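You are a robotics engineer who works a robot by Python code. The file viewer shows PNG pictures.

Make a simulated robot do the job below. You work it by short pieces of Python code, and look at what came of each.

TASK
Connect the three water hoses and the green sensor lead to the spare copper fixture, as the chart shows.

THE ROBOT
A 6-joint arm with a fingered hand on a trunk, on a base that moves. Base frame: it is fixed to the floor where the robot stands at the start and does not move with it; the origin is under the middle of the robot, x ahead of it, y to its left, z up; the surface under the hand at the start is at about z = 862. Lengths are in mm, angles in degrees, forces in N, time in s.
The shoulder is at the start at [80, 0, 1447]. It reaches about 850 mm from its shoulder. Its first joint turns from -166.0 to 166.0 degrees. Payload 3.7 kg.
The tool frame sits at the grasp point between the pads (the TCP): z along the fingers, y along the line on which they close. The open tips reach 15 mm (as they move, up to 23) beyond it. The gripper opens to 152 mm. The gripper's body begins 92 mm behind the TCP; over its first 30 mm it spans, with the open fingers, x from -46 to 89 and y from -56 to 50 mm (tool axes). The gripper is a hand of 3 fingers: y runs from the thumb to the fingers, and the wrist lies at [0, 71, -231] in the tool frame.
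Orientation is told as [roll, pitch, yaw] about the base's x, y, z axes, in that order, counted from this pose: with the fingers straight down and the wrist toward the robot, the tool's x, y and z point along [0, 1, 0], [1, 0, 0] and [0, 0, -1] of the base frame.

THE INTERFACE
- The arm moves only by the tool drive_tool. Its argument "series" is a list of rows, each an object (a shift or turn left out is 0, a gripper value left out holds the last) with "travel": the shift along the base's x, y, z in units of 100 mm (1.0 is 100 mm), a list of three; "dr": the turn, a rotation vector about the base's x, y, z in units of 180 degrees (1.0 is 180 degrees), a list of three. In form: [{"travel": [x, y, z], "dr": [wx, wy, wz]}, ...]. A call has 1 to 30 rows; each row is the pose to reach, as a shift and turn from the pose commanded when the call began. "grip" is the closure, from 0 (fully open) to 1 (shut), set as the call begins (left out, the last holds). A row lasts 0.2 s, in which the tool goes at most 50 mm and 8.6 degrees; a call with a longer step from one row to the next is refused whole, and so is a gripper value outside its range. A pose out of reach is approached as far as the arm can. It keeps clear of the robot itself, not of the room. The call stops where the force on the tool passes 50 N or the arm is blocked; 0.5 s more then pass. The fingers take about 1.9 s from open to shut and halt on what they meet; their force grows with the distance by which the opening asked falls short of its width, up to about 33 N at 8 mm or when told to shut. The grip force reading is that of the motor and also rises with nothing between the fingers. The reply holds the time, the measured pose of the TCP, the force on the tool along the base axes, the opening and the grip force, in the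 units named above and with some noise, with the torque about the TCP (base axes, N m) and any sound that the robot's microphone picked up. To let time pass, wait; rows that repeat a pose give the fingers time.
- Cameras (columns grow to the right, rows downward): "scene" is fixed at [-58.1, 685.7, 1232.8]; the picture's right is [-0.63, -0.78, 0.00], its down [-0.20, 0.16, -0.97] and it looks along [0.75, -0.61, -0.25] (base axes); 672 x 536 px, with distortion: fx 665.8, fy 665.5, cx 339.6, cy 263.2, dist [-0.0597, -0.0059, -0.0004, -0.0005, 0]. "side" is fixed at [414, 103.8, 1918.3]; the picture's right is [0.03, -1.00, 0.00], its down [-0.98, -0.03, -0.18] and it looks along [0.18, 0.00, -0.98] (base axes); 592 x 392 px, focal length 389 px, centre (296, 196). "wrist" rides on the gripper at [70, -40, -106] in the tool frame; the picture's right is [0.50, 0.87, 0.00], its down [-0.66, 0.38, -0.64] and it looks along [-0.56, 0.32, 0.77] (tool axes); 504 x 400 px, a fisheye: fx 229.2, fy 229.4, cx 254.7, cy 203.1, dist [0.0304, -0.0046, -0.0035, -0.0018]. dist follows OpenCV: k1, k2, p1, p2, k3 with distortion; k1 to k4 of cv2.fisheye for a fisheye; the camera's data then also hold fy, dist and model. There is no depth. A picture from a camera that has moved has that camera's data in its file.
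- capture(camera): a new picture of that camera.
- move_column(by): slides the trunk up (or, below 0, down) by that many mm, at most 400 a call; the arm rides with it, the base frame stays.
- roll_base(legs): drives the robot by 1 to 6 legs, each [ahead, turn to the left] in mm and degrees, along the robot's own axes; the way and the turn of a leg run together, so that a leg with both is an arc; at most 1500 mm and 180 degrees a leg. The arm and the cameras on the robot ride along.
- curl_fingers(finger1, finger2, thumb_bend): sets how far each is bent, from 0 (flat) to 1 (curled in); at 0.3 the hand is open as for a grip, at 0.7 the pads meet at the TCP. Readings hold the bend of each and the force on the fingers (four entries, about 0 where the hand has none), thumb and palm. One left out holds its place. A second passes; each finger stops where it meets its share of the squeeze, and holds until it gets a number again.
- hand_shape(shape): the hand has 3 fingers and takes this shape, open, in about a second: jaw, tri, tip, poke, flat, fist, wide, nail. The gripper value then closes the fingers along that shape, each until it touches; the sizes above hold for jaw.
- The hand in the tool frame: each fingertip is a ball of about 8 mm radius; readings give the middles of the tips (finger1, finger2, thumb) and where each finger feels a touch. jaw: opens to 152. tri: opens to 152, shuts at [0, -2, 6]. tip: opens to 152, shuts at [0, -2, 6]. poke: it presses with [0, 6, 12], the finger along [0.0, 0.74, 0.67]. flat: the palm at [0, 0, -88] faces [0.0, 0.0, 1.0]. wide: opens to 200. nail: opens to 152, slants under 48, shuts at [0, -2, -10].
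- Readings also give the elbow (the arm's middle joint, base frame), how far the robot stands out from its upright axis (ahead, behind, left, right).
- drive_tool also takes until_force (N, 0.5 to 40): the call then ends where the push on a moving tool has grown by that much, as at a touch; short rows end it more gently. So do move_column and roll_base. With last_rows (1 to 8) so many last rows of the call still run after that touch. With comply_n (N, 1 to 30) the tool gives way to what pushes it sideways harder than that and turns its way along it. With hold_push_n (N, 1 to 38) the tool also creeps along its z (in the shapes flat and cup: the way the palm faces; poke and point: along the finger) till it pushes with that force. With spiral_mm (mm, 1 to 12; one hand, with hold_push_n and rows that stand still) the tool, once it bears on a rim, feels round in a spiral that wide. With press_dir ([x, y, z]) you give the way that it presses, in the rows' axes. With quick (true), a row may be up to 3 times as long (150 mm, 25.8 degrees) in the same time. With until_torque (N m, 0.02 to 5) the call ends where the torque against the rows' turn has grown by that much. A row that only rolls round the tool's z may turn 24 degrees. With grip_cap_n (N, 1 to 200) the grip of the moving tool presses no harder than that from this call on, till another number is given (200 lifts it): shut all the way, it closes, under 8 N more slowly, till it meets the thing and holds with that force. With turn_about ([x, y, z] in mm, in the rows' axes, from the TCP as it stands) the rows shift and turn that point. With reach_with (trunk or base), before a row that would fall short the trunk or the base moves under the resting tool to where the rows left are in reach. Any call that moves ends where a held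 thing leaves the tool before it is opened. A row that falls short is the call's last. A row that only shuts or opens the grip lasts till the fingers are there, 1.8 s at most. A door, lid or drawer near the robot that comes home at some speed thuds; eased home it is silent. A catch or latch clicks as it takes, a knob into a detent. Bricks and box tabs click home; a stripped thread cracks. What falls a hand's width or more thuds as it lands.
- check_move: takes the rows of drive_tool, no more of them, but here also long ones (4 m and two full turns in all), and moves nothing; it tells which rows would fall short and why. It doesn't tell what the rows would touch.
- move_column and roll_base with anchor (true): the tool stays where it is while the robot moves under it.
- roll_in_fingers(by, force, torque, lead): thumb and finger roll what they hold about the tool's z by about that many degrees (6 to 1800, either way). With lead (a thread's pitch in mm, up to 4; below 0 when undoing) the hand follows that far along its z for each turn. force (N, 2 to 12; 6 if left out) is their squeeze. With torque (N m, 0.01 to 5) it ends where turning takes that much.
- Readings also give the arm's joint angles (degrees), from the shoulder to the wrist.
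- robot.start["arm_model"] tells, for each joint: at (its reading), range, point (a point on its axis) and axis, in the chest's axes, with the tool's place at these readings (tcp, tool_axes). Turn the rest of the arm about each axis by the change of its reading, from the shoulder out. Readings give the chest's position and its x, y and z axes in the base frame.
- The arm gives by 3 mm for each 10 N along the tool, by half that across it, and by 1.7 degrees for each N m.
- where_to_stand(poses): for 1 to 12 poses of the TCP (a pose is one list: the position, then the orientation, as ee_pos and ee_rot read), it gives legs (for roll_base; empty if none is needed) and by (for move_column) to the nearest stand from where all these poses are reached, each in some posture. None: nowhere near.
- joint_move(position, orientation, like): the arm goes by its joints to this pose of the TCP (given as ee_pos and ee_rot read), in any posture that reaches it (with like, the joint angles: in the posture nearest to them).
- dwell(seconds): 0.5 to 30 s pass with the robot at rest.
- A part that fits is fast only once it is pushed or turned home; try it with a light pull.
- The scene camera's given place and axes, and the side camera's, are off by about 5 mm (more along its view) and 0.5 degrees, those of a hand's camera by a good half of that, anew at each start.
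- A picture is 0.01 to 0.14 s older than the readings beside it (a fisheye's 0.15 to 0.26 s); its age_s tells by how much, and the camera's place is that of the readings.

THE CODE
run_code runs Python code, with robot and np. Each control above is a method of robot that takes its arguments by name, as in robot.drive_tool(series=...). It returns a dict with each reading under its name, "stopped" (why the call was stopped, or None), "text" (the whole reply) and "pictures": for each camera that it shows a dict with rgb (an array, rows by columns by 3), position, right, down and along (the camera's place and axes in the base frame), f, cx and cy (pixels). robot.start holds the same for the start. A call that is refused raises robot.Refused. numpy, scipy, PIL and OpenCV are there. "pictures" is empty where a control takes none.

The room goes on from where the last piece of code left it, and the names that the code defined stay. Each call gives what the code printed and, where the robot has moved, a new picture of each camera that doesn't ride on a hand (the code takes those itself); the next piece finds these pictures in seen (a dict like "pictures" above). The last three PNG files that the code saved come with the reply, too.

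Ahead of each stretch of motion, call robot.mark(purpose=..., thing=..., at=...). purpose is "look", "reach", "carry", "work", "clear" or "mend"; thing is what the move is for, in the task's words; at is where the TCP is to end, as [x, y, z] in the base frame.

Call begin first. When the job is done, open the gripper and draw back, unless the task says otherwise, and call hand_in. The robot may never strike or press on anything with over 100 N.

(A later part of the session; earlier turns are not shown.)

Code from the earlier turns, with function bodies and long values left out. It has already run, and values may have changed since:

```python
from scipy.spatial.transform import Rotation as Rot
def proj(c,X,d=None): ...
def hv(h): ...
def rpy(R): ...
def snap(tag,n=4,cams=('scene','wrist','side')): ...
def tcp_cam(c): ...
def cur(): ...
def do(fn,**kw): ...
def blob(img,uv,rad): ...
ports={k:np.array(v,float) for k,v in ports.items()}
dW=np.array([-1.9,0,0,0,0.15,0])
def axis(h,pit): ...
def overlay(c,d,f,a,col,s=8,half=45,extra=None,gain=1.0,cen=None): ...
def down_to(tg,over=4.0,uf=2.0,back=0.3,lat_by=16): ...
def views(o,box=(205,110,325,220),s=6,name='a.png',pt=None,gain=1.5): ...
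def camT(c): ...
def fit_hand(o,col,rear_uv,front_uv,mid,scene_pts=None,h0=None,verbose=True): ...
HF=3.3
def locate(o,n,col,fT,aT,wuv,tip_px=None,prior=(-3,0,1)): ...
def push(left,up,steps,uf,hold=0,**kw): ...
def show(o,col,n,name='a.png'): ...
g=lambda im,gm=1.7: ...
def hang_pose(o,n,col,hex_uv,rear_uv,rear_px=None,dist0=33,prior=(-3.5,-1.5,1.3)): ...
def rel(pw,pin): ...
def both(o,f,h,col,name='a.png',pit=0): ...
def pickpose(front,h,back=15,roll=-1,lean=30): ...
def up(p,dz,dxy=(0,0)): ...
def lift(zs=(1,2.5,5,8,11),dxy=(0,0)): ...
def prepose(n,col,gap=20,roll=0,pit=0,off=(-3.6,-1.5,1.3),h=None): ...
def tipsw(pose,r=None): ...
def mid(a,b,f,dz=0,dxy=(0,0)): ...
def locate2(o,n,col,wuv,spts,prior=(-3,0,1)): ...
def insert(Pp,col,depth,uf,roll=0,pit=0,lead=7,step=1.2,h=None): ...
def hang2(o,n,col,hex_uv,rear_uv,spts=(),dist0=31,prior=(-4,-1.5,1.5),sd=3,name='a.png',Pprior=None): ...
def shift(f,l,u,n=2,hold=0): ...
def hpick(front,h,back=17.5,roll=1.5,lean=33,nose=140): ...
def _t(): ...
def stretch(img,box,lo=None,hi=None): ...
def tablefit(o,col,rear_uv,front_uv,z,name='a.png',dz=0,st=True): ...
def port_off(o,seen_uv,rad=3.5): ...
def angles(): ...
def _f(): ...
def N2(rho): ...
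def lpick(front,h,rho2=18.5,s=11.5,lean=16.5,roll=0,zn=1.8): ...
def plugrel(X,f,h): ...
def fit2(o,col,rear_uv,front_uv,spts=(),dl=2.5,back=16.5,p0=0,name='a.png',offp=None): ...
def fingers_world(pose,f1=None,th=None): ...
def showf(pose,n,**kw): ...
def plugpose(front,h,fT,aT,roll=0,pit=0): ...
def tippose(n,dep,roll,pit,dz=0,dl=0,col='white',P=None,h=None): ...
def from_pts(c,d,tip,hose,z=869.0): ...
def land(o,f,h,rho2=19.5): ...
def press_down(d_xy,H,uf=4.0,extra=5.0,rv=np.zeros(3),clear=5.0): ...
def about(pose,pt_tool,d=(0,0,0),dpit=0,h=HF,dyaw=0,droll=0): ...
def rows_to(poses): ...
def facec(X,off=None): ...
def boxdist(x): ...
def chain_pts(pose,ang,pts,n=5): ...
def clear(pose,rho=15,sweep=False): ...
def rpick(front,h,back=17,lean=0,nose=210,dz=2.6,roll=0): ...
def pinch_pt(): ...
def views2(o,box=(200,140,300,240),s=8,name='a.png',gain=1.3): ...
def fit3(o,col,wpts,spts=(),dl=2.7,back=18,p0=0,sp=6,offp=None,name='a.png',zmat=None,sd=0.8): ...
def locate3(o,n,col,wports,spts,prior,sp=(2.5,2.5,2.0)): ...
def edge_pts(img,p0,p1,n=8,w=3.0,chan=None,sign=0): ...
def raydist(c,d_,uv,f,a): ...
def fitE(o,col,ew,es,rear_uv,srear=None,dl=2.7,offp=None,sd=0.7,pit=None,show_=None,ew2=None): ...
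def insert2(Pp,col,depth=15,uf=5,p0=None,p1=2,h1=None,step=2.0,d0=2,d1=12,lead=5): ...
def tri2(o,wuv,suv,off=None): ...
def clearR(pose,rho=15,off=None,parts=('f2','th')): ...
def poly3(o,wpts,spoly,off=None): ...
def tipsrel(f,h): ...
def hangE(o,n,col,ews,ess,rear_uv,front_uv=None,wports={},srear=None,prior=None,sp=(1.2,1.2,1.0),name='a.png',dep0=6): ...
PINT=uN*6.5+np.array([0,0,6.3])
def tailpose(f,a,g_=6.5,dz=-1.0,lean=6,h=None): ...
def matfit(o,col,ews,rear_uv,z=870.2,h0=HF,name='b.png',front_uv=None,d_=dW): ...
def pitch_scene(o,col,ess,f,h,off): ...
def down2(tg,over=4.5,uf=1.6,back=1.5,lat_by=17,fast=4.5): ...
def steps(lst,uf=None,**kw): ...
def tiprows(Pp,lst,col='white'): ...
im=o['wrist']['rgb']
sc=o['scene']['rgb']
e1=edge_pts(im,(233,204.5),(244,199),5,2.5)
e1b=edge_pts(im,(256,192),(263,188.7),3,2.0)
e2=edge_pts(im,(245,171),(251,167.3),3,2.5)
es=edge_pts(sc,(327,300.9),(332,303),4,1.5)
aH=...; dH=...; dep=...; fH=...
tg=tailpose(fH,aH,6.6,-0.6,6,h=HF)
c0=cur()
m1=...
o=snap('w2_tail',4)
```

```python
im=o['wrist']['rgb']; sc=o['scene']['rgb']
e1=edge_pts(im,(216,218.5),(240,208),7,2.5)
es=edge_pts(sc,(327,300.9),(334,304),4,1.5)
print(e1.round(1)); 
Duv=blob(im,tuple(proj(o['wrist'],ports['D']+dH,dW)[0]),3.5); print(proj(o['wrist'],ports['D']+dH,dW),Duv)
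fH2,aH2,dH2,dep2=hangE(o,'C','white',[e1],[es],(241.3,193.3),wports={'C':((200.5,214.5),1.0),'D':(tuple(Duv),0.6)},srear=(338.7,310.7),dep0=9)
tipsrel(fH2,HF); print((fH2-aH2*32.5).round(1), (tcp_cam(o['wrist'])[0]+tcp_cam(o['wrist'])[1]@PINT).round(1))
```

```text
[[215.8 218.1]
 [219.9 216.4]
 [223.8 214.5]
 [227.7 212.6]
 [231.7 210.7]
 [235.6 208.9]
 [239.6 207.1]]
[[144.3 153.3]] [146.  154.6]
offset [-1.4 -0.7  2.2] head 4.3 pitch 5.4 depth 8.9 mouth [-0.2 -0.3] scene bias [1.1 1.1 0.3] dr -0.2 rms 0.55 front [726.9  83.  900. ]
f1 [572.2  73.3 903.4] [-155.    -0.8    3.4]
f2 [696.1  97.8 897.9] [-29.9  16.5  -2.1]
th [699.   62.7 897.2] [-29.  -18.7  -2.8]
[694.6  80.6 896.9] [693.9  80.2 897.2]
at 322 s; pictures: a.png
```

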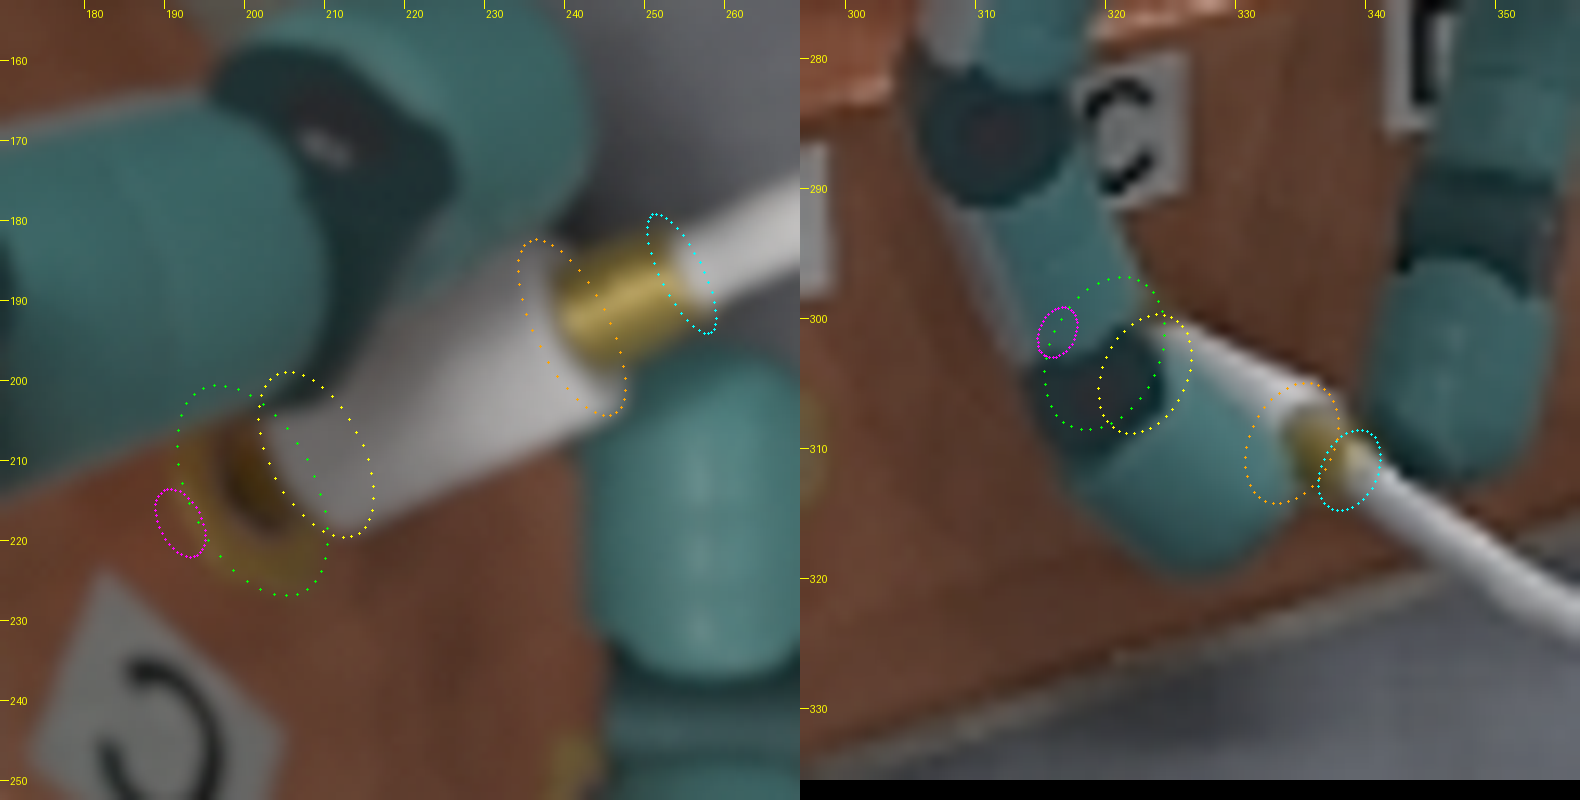

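```python
r=do('curl_fingers',finger2=0.695,thumb_bend=0.695)
print(r.get('touch'))
o=snap('w2_tailgrip',4); views2(o,(190,140,290,230),8)
```

```text
stopped: None | time=323.7 ee_pos=[688.3, 81.4, 901.8] ee_rot=[-5.5, 3.2, 122.4] contact_force=[0.2, 0.3, -0.7] mean force=[0.56, 0.91, 0.86] moment=[0.03, 0.01, -0.02] bend=[0.0, 0.67, 0.69] finger forces=[0.1, 8.1, 0.0, 0.0, 6.7, 0.0] fingertips=[[99.3, 56.9, -13.4], [-11.3, 6.5, 8.2], [-0.3, -11.7, 5.9]] joint angles=[19.0, 10.1, 0.0, 83.4, -40.5, -77.0, -101.6] robot x, y, heading=[216.9, 0.7, 34.7] chest position=[213.6, 0.5, 1476.6]
  >> touch: [-, [-9.2, 0.1, 7.7], [-3.1, -6.6, 6.8]]
  tcp [687.4  80.2 902.7] [ -5.5   2.9 123. ]
[None, [-9.2, 0.1, 7.7], [-3.1, -6.6, 6.8]]
at 324 s; pictures: scene, side, a.png
```

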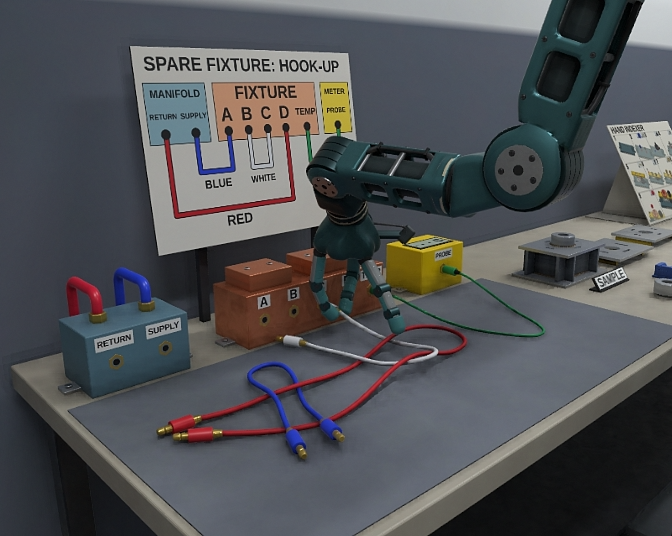

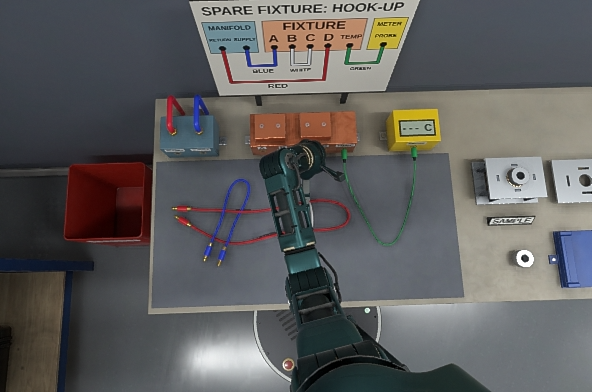

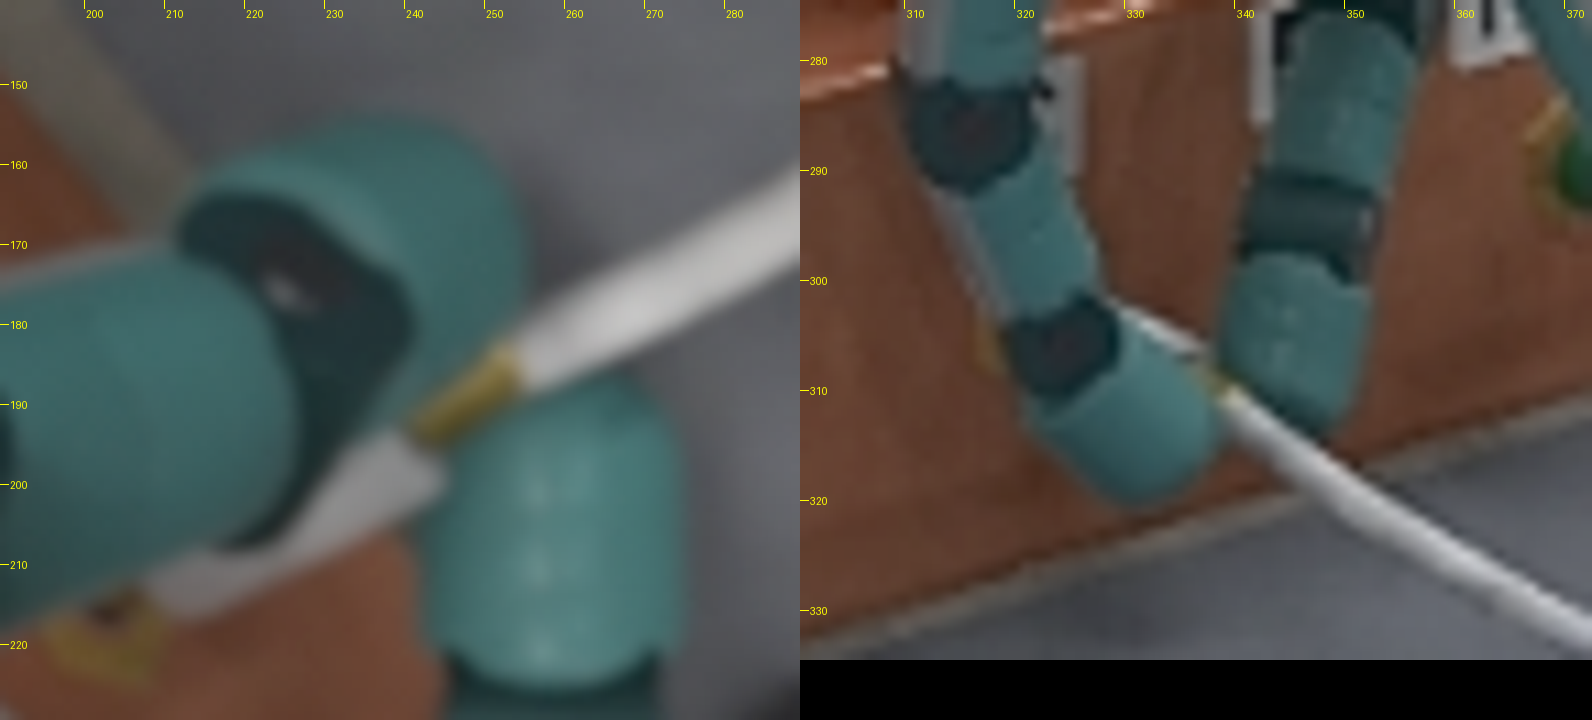

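```python
robot.mark(purpose='work',thing='white hose plug into port C',at=(cur()[0]+hv(HF)*9+[0,0,2.5]).round(0).tolist())
r=steps([(0.3,0,1.1),(1.0,0.1,2.1),(2.1,0.2,2.5),(3.3,0.2,2.6),(4.5,0.2,2.6),(5.5,0.2,2.6),(5.5,0.2,2.6),(5.5,0.2,2.6)],uf=10)
print(r.get('touch'))
o=snap('w2_push1',4); views2(o,(190,140,290,230),8)
```

```text
stopped: None | time=325.4 ee_pos=[689.4, 80.7, 904.1] ee_rot=[-4.9, 3.0, 122.6] contact_force=[-6.5, 1.2, -0.7] mean force=[-6.02, 0.53, -0.93] moment=[0.0, 0.02, 0.02] bend=[0.0, 0.67, 0.68] finger forces=[0.1, 11.6, 0.0, 0.0, 7.7, 0.0] fingertips=[[99.3, 56.9, -13.4], [-11.5, 6.4, 7.4], [-0.3, -11.7, 5.9]] joint angles=[19.3, 10.7, 0.0, 82.8, -40.3, -77.2, -102.2] robot x, y, heading=[216.8, 0.6, 34.7] chest position=[212.3, -0.4, 1477.9]
  >> touch: [-, [-10.3, 1.2, 8.5], [-2.5, -5.3, 6.1]]
  >> joints allow a turn about the tool's z of: [80.0, -50.0]
  tcp [687.8  79.4 904. ] [ -5.1   2.7 122.9]
[None, [-10.3, 1.2, 8.5], [-2.5, -5.3, 6.1]]
at 325 s; pictures: scene, side, a.png
```

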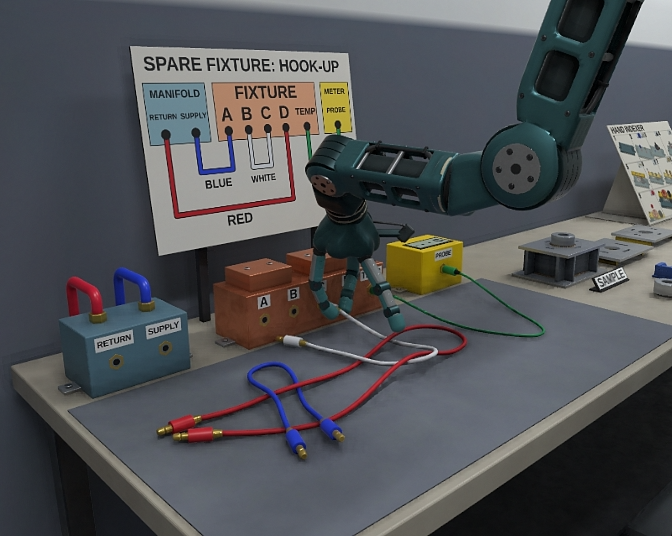

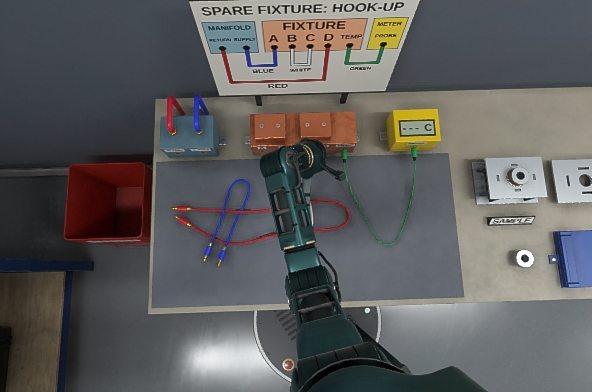

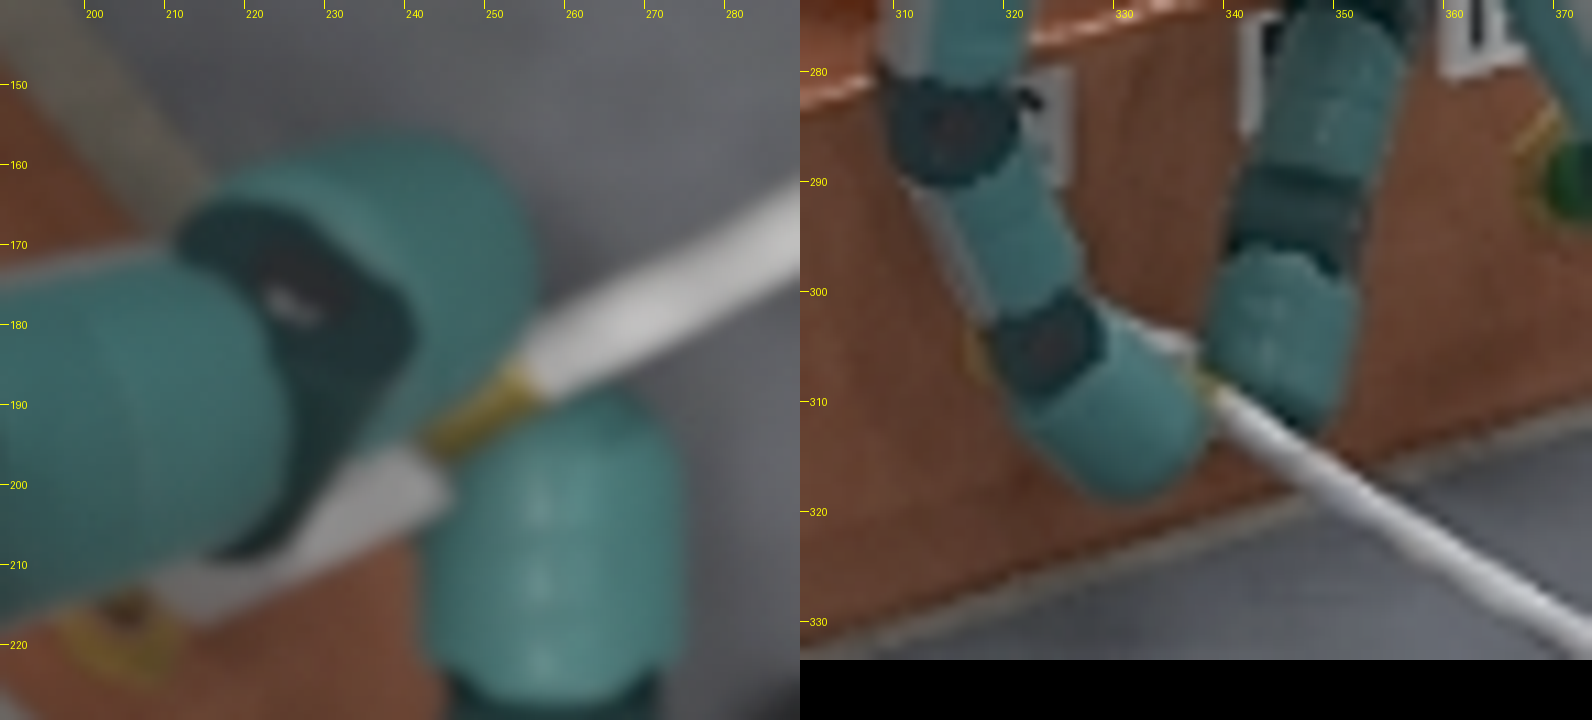

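```python
r=steps([(1.3*k,0.05*k,0) for k in range(1,8)]+[(9.1,0.35,0)]*2,uf=8.5)
print(r.get('touch'), r['text'][-300:])
o=snap('w2_push2',4); views2(o,(190,140,290,230),8)
```

```text
stopped: stopped in row 8: the force on the tool changed by as much as was asked; the commanded pose now lies on the row's line, as far along as the tool got | time=327.6 ee_pos=[690.1, 81.0, 901.4] ee_rot=[-4.4, 2.8, 122.5] contact_force=[-2.9, 1.4, -0.1] moment=[0.04, 0.0, 0.09] bend=[0.0, 0.67, 0.68] finger forces=[0.0, 9.4, 0.0, 0.0, 5.8, 0.0] fingertips=[[99.3, 56.9, -13.4], [-11.3, 6.3, 9.3], [0.8, -9.9, 6.2]] joint angles=[19.2, 11.5, 0.0, 81.5, -40.2, -77.3, -102.3] robot x, y, heading=[217.0, 0.8, 34.7] chest position=[213.4, -1.0, 1477.0]
  >> touch: [-, [-12.4, 1.5, 6.1], [-4.0, -6.0, 5.7]]
  >> joints allow a turn about the tool's z of: [90.0, -50.0]
  >> stopped in row 8: the force on the tool changed by as much as was asked; the commanded pose now lies on the row's line, as far along as the tool got
  tcp [690.6  79.4 902.4] [ -4.4   2.3 123.2]
[None, [-12.4, 1.5, 6.1], [-4.0, -6.0, 5.7]] , 268.0, 304.0, 304.0]
chest position: [213.4, -1.0, 1477.0]
chest axes: [[0.8254, 0.5645, 0.0003], [-0.5645, 0.8254, -0.0004], [-0.0005, 0.0002, 1.0]]
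stopped in row 8: the force on the tool changed by as much as was asked; the commanded pose now lies on the row's line, as far along as the tool got
at 328 s; pictures: scene, side, a.png
```

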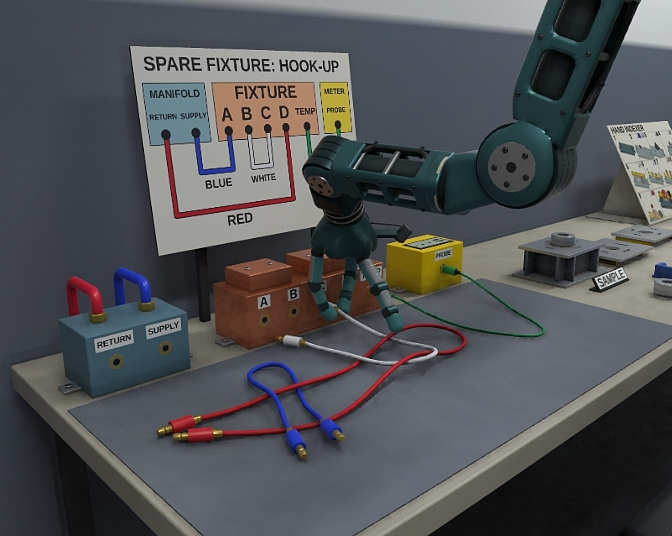

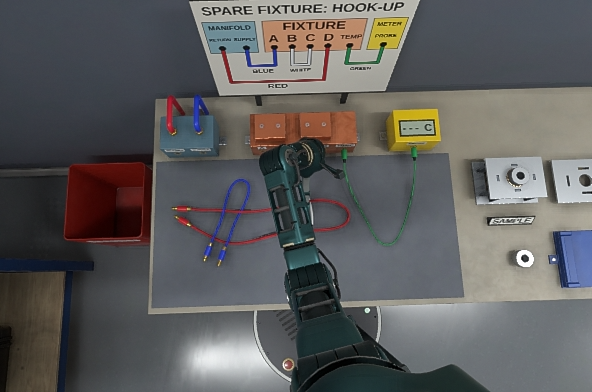

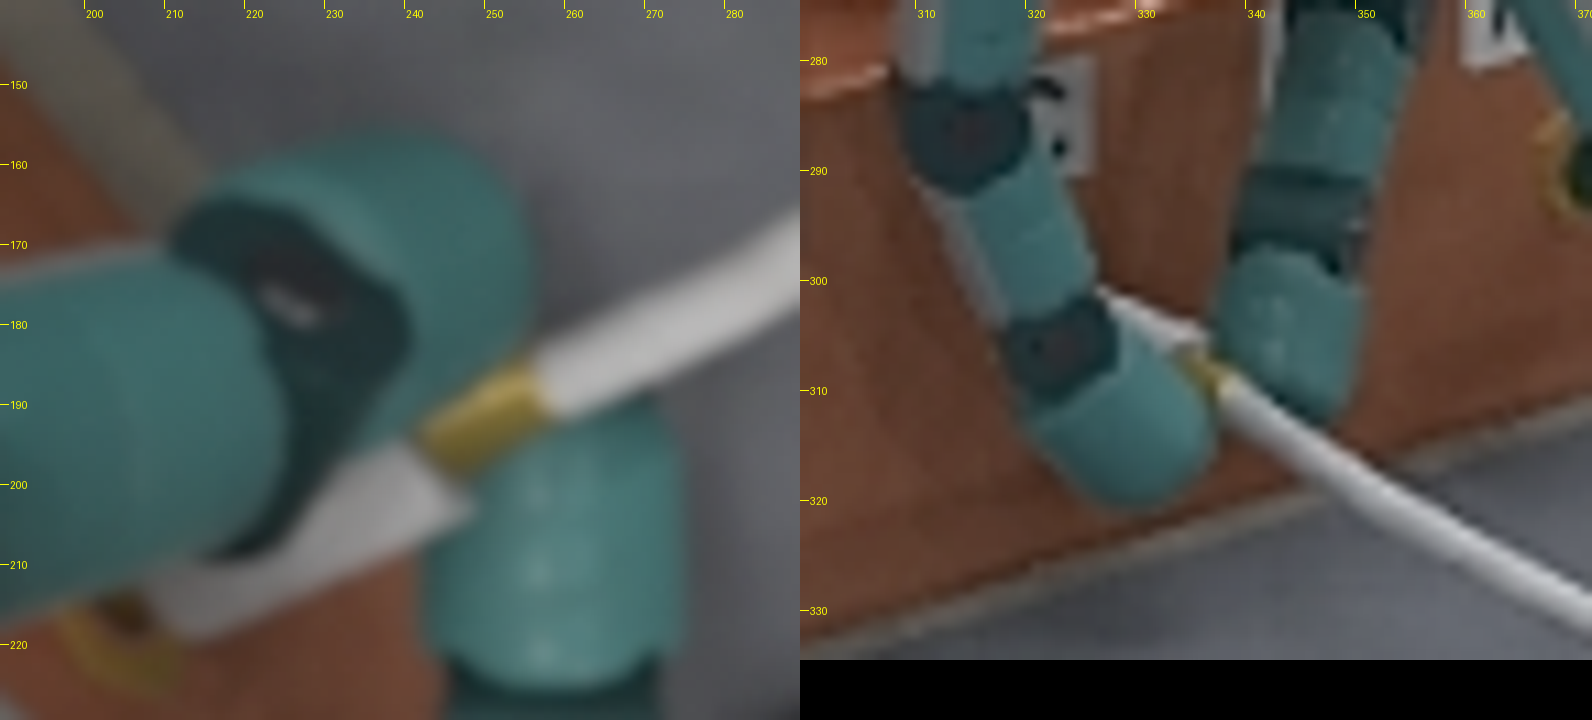

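```python
im=o['wrist']['rgb']; sc=o['scene']['rgb']
views2(o,(185,180,265,235),12,name='b.png',gain=1.6)
e1=edge_pts(im,(218,218),(240,208.3),7,2.5)
es=edge_pts(sc,(328,301.3),(333,303.3),4,1.5)
print(e1.round(1),es.round(1)); 
Duv=blob(im,tuple(proj(o['wrist'],ports['D']+dH2,dW)[0]),3.5); print(proj(o['wrist'],ports['D']+dH2,dW),Duv, proj(o['wrist'],ports['C']+dH2,dW))
fH3,aH3,dH3,dep3=hangE(o,'C','white',[e1],[es],(242.5,194.3),wports={'C':((204,213),1.5),'D':(tuple(Duv),0.6)},srear=(337.5,309.5),dep0=10)
tipsrel(fH3,HF)
```

```text
[[218.1 218.3]
 [221.8 216.6]
 [225.4 214.9]
 [229.  213.1]
 [232.6 211.4]
 [236.3 209.8]
 [239.9 208.1]] [[327.9 301.6]
 [329.7 301.8]
 [331.4 302.6]
 [333.  303.4]]
[[149.1 153.2]] [148. 153.] [[205.5 213.9]]
offset [-1.1 -1.4  2.1] head 5.3 pitch 2.7 depth 10.8 mouth [-0.1 -0.4] scene bias [ 1.3  1.7 -0.1] dr -0.3 rms 0.56 front [729.2  82.5 900.2]
f1 [575.6  72.5 905.9] [-153.9   -1.1    5.6]
f2 [697.3  90.9 893.7] [-31.3  10.3  -6.5]
th [695.8  70.7 896.5] [-34.   -9.8  -3.7]
  touch [-28.3   6.6  -3.1]
  touch [-31.8  -4.   -3. ]
at 328 s; pictures: b.png, a.png
```

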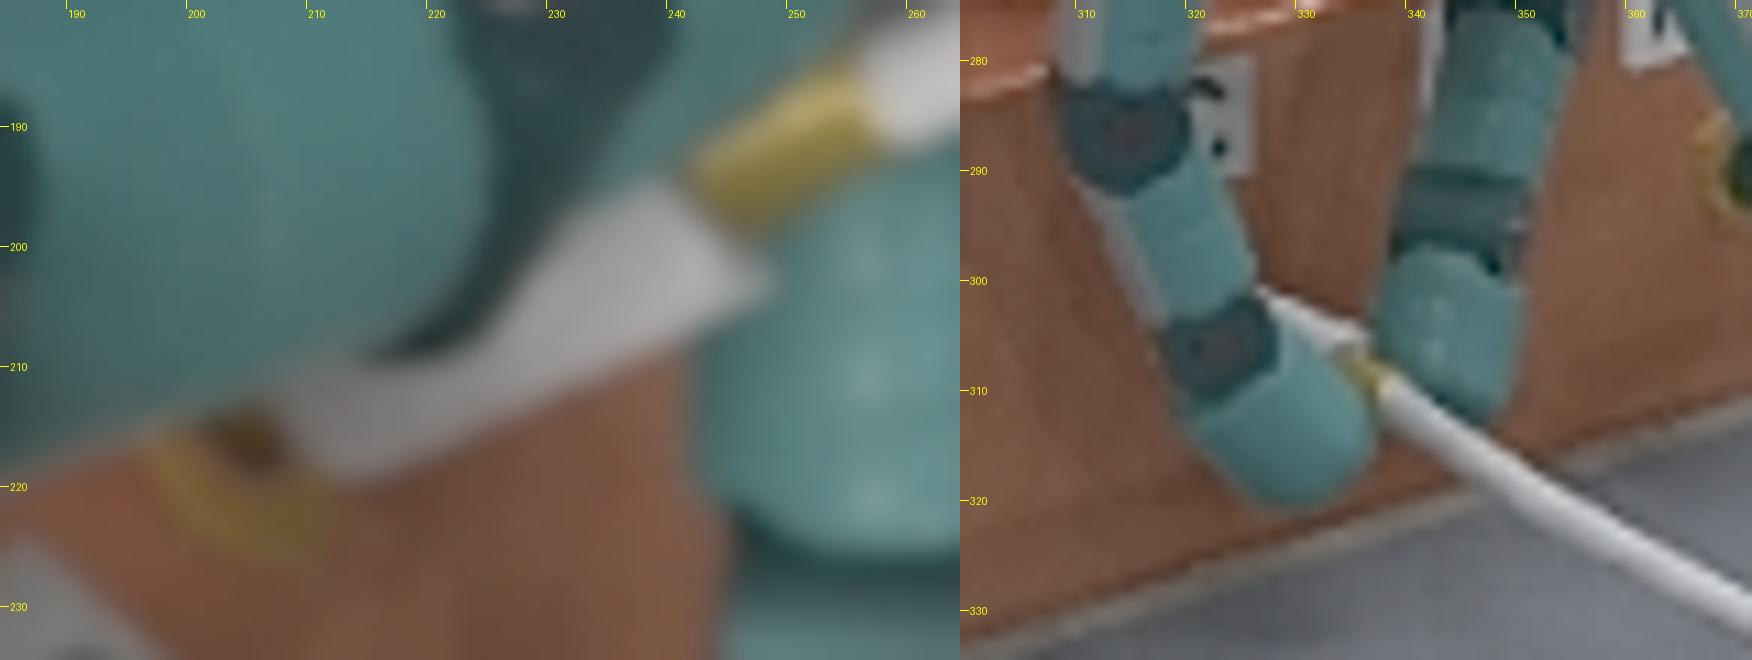

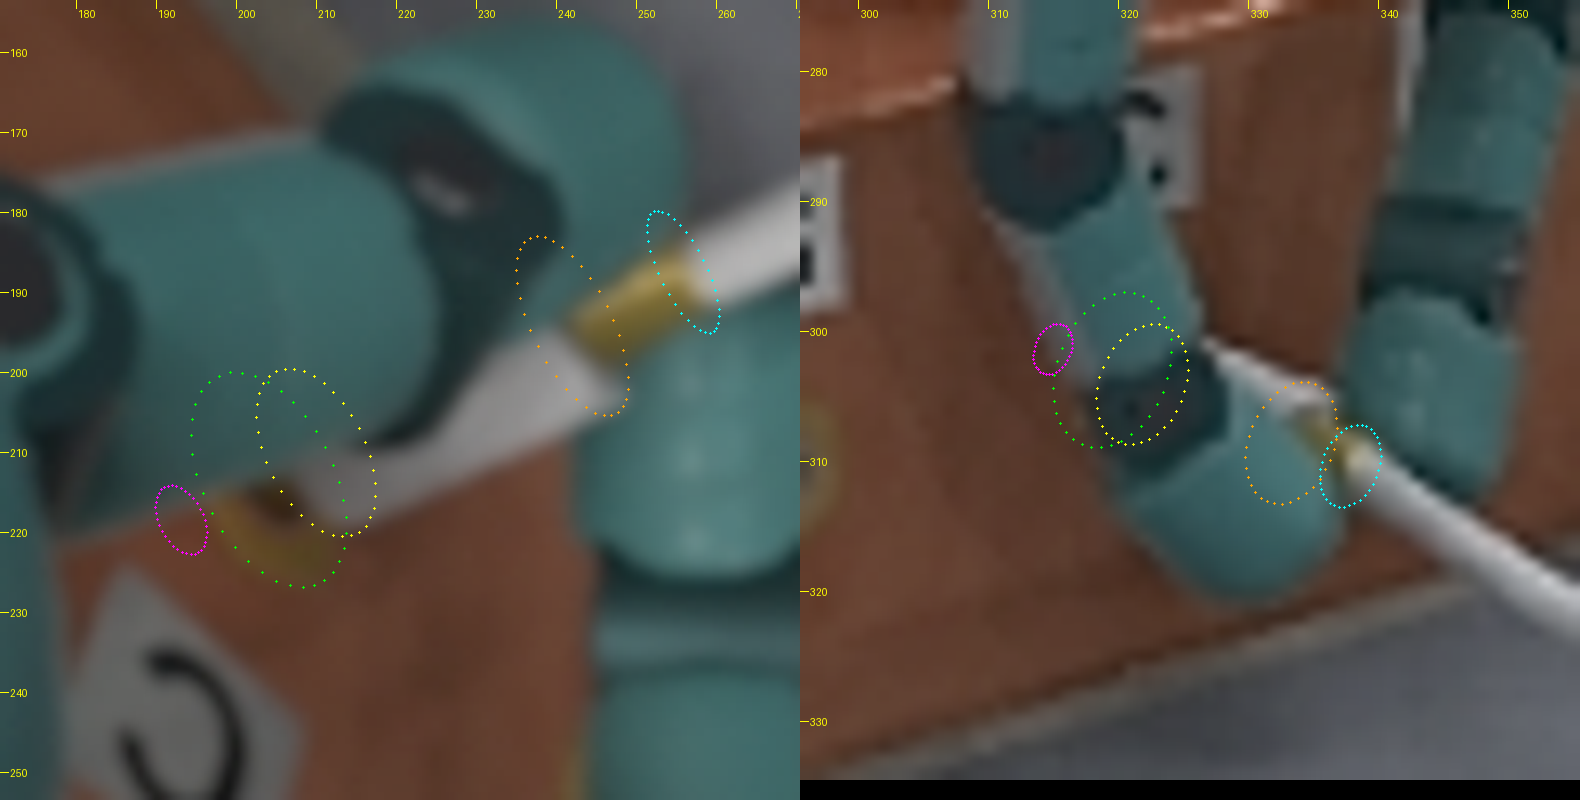

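```python
r=steps([(0.3,0.6,1.1),(0.8,1.2,2.2),(1.5,1.2,2.4),(1.5,1.2,2.4),(1.5,1.2,2.4)])
print(r.get('touch'))
o=snap('w2_push3',4); views2(o,(185,180,265,235),12,name='b.png',gain=1.6)
im=o['wrist']['rgb']; sc=o['scene']['rgb']
print(blob(im,tuple(proj(o['wrist'],ports['D']+dH3,dW)[0]),3.5),proj(o['wrist'],ports['D']+dH3,dW),proj(o['wrist'],ports['C']+dH3,dW))
```

```text
stopped: None | time=328.6 ee_pos=[691.6, 81.3, 903.7] ee_rot=[-4.1, 2.6, 122.6] contact_force=[-5.8, 1.2, -1.1] mean force=[-6.62, 1.42, -1.12] moment=[0.02, 0.04, 0.08] bend=[0.0, 0.67, 0.69] finger forces=[0.0, 11.4, 0.0, 0.0, 6.6, 0.0] fingertips=[[99.3, 56.9, -13.4], [-11.3, 6.3, 9.3], [0.8, -9.9, 6.2]] joint angles=[19.2, 11.8, 0.0, 81.3, -40.1, -77.6, -102.6] robot x, y, heading=[216.8, 0.6, 34.7] chest position=[213.1, -0.9, 1476.5]
  >> touch: [-, [-11.7, 0.8, 6.8], [-3.7, -5.8, 6.4]]
  >> joints allow a turn about the tool's z of: [80.0, -50.0]
  tcp [690.1  79.9 904.2] [ -4.2   2.4 123.2]
[None, [-11.7, 0.8, 6.8], [-3.7, -5.8, 6.4]]
[148.9 150.6] [[148.4 150.4]] [[204.1 211.2]]
at 329 s; pictures: scene, side, b.png
```

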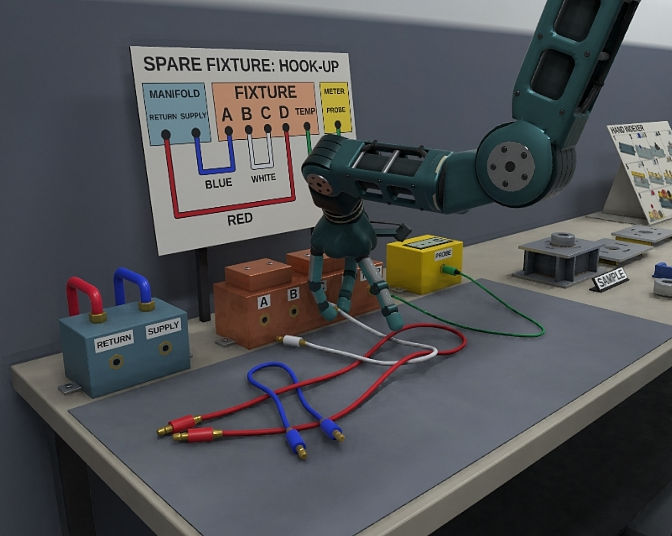

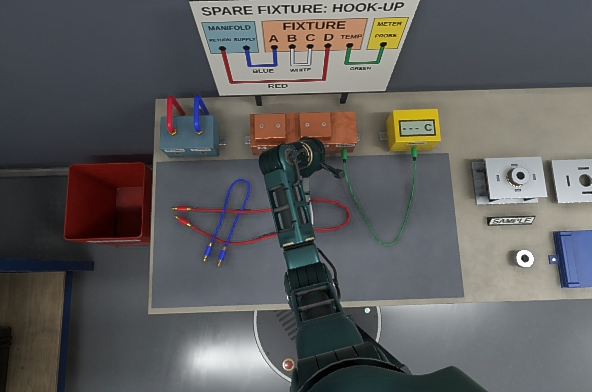

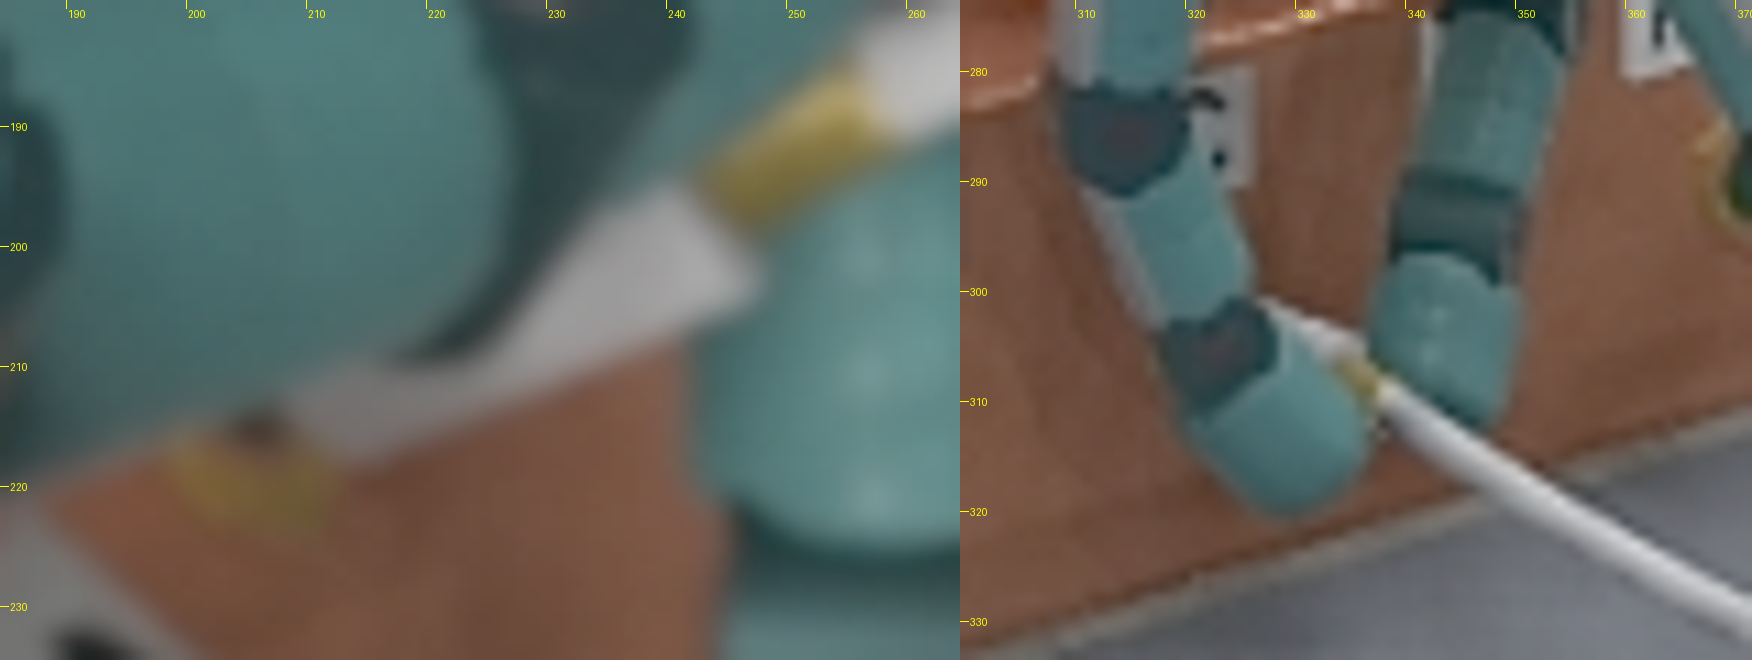

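```python
e1=edge_pts(im,(218,217),(240,207.8),7,2.5)
es=edge_pts(sc,(328,301.0),(333,302.8),4,1.5)
print(e1.round(1),es.round(1)); 
fH4,aH4,dH4,dep4=hangE(o,'C','white',[e1],[es],(242.7,194.3),wports={'C':((204.5,211.3),1.5),'D':((148.9,150.6),0.6)},srear=(337.2,308.7),dep0=11)
tipsrel(fH4,HF)
```

```text
[[217.9 216.8]
 [221.6 215.2]
 [225.3 213.7]
 [228.9 212.2]
 [232.6 210.6]
 [236.2 209.1]
 [239.9 207.5]] [[327.9 301.3]
 [329.6 301.6]
 [331.3 302.4]
 [332.9 302.9]]
offset [-1.5 -1.3  2.2] head 4.2 pitch 0.5 depth 11.0 mouth [ 0.  -0.4] scene bias [ 1.1  1.6 -0.4] dr -0.4 rms 0.51 front [728.9  82.8 900.6]
f1 [575.2  72.9 908. ] [-154.1   -1.     7.5]
f2 [696.9  91.4 895.5] [-31.5  10.5  -5. ]
th [695.4  71.2 898.4] [-34.1  -9.6  -2.1]
  touch [-28.6   5.9  -2.3]
  touch [-32.3  -3.8  -2.2]
at 329 s; pictures: a.png
```

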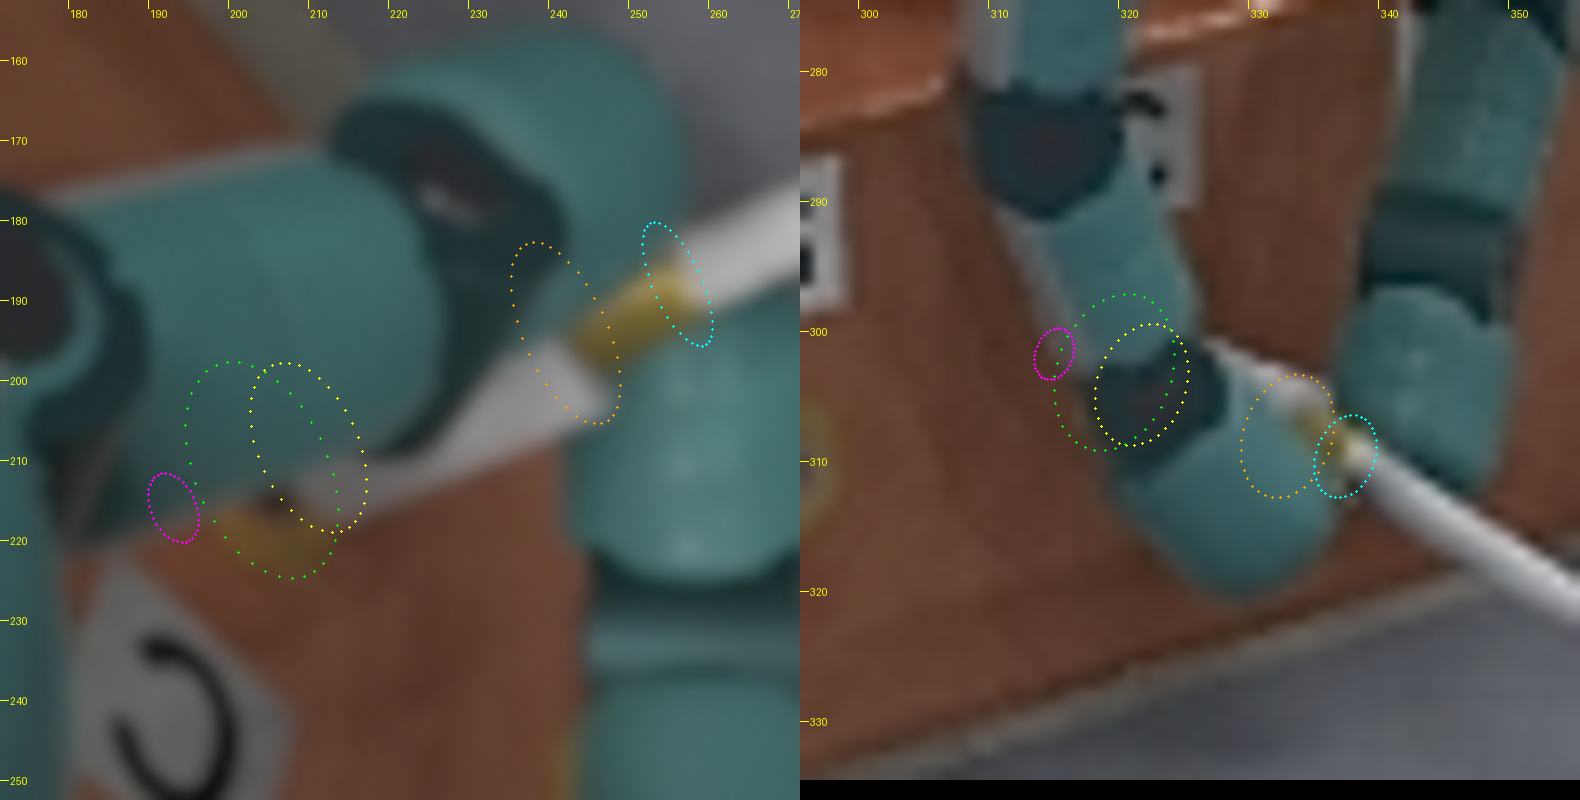

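```python
L=[(1.3*k,0.15*k,0.25*k) for k in range(1,6)]
r=steps(L+[L[-1]]*3,uf=12)
print(r.get('touch'))
o=snap('w2_push4',4); views2(o,(185,180,265,235),12,name='b.png',gain=1.6)
im=o['wrist']['rgb']; sc=o['scene']['rgb']
print(blob(im,tuple(proj(o['wrist'],ports['D']+dH3,dW)[0]),3.5),proj(o['wrist'],ports['D']+dH3,dW),proj(o['wrist'],ports['C']+dH3,dW))
```

```text
stopped: None | time=330.7 ee_pos=[694.4, 82.0, 905.7] ee_rot=[-3.8, 2.6, 122.5] contact_force=[-10.8, -0.1, -0.2] mean force=[-11.51, -0.39, -1.96] moment=[-0.01, 0.09, 0.01] bend=[0.0, 0.67, 0.7] finger forces=[0.0, 8.6, 0.0, 0.0, 9.6, 0.0] fingertips=[[99.3, 56.9, -13.4], [-10.3, 6.4, 9.3], [0.0, -10.6, 8.9]] joint angles=[19.2, 13.0, 0.0, 79.8, -40.2, -77.7, -102.4] robot x, y, heading=[216.8, 0.7, 34.7] chest position=[210.8, -0.2, 1477.1]
  >> touch: [-, [-11.4, 1.4, 8.2], [-5.4, -10.3, 8.0]]
  >> joints allow a turn about the tool's z of: [90.0, -50.0]
  tcp [694.4  81.  904.4] [ -3.9   2.3 122.9]
[None, [-11.4, 1.4, 8.2], [-5.4, -10.3, 8.0]]
[151.1 145.2] [[151.9 146.5]] [[208.3 208.6]]
at 331 s; pictures: scene, side, b.png
```

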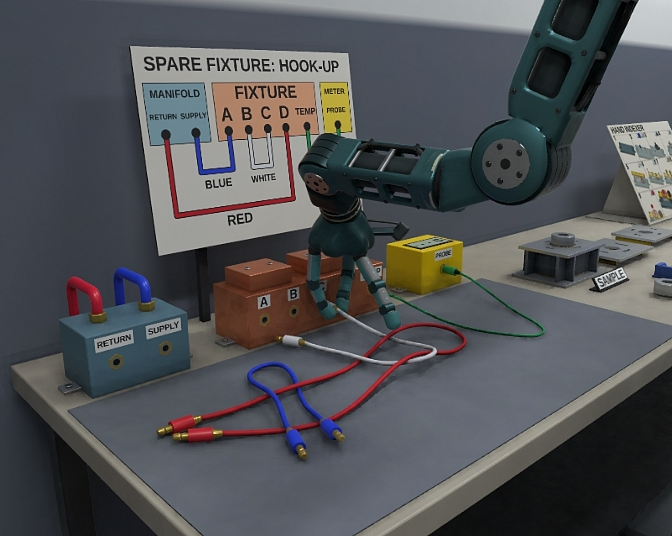

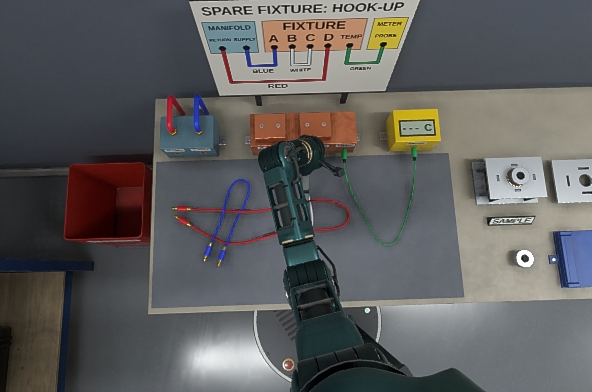

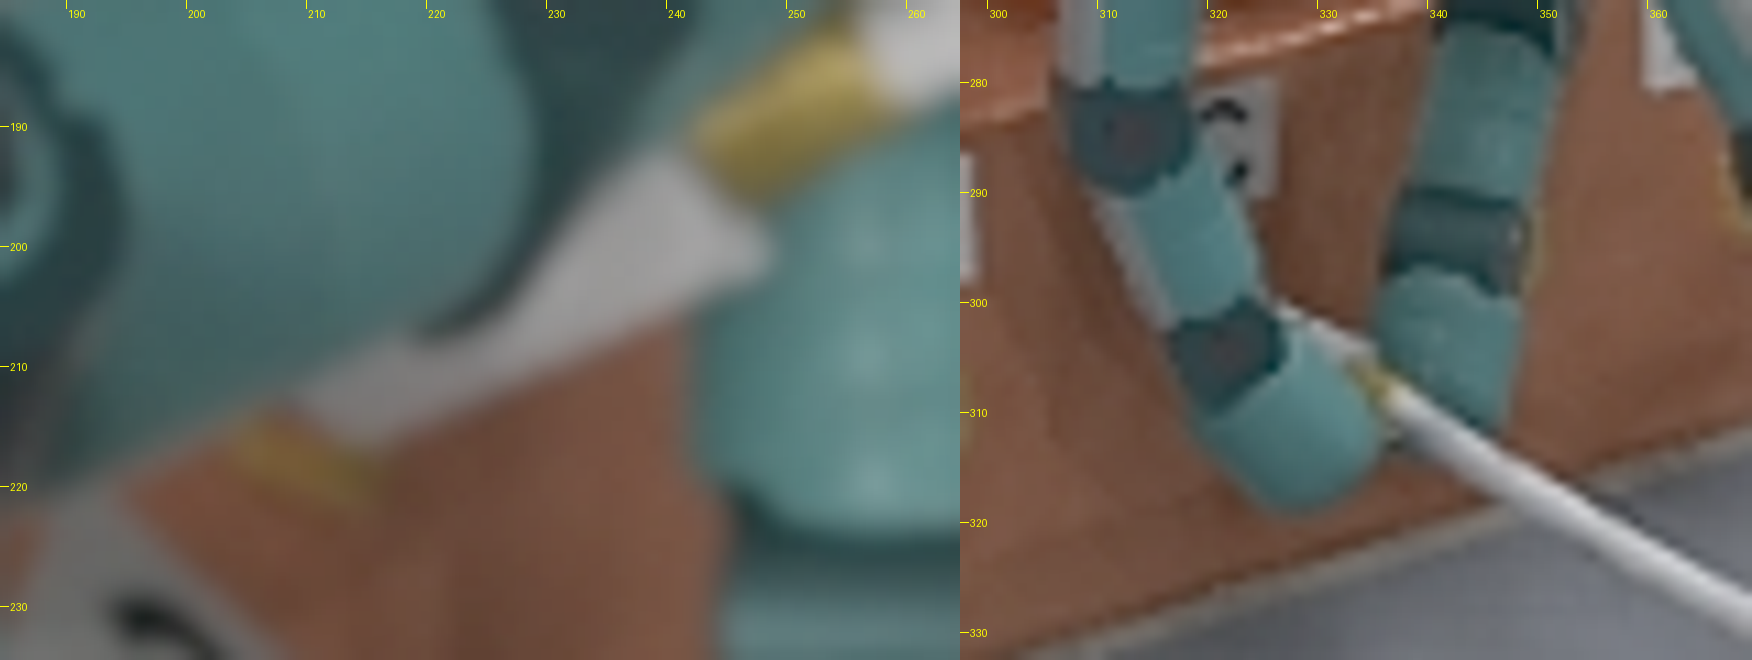

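```python
e1=edge_pts(im,(218,216),(240,206),7,2.5)
es=edge_pts(sc,(327,300.7),(332,302.7),4,1.5)
fH5,aH5,dH5,dep5=hangE(o,'C','white',[e1],[es],(242.7,192.5),wports={'C':((208,208),2),'D':((151.1,145.2),0.6)},srear=(336.2,308.2),dep0=13)
tipsrel(fH5,HF)
```

```text
offset [-1.5 -2.3  2.4] head 4.3 pitch 0.7 depth 14.4 mouth [ 0.2 -0.1] scene bias [ 0.8  1.  -0.2] dr -0.4 rms 0.48 front [732.3  82.2 901.1]
f1 [579.4  74.7 908.7] [-153.     1.2    7.7]
f2 [700.3  92.  895.6] [-31.4  11.6  -5.5]
th [700.9  72.1 896. ] [-31.9  -8.3  -5.1]
  touch [-28.    7.8  -4.1]
  touch [-27.5  -5.3  -3.8]
at 331 s; pictures: a.png
```

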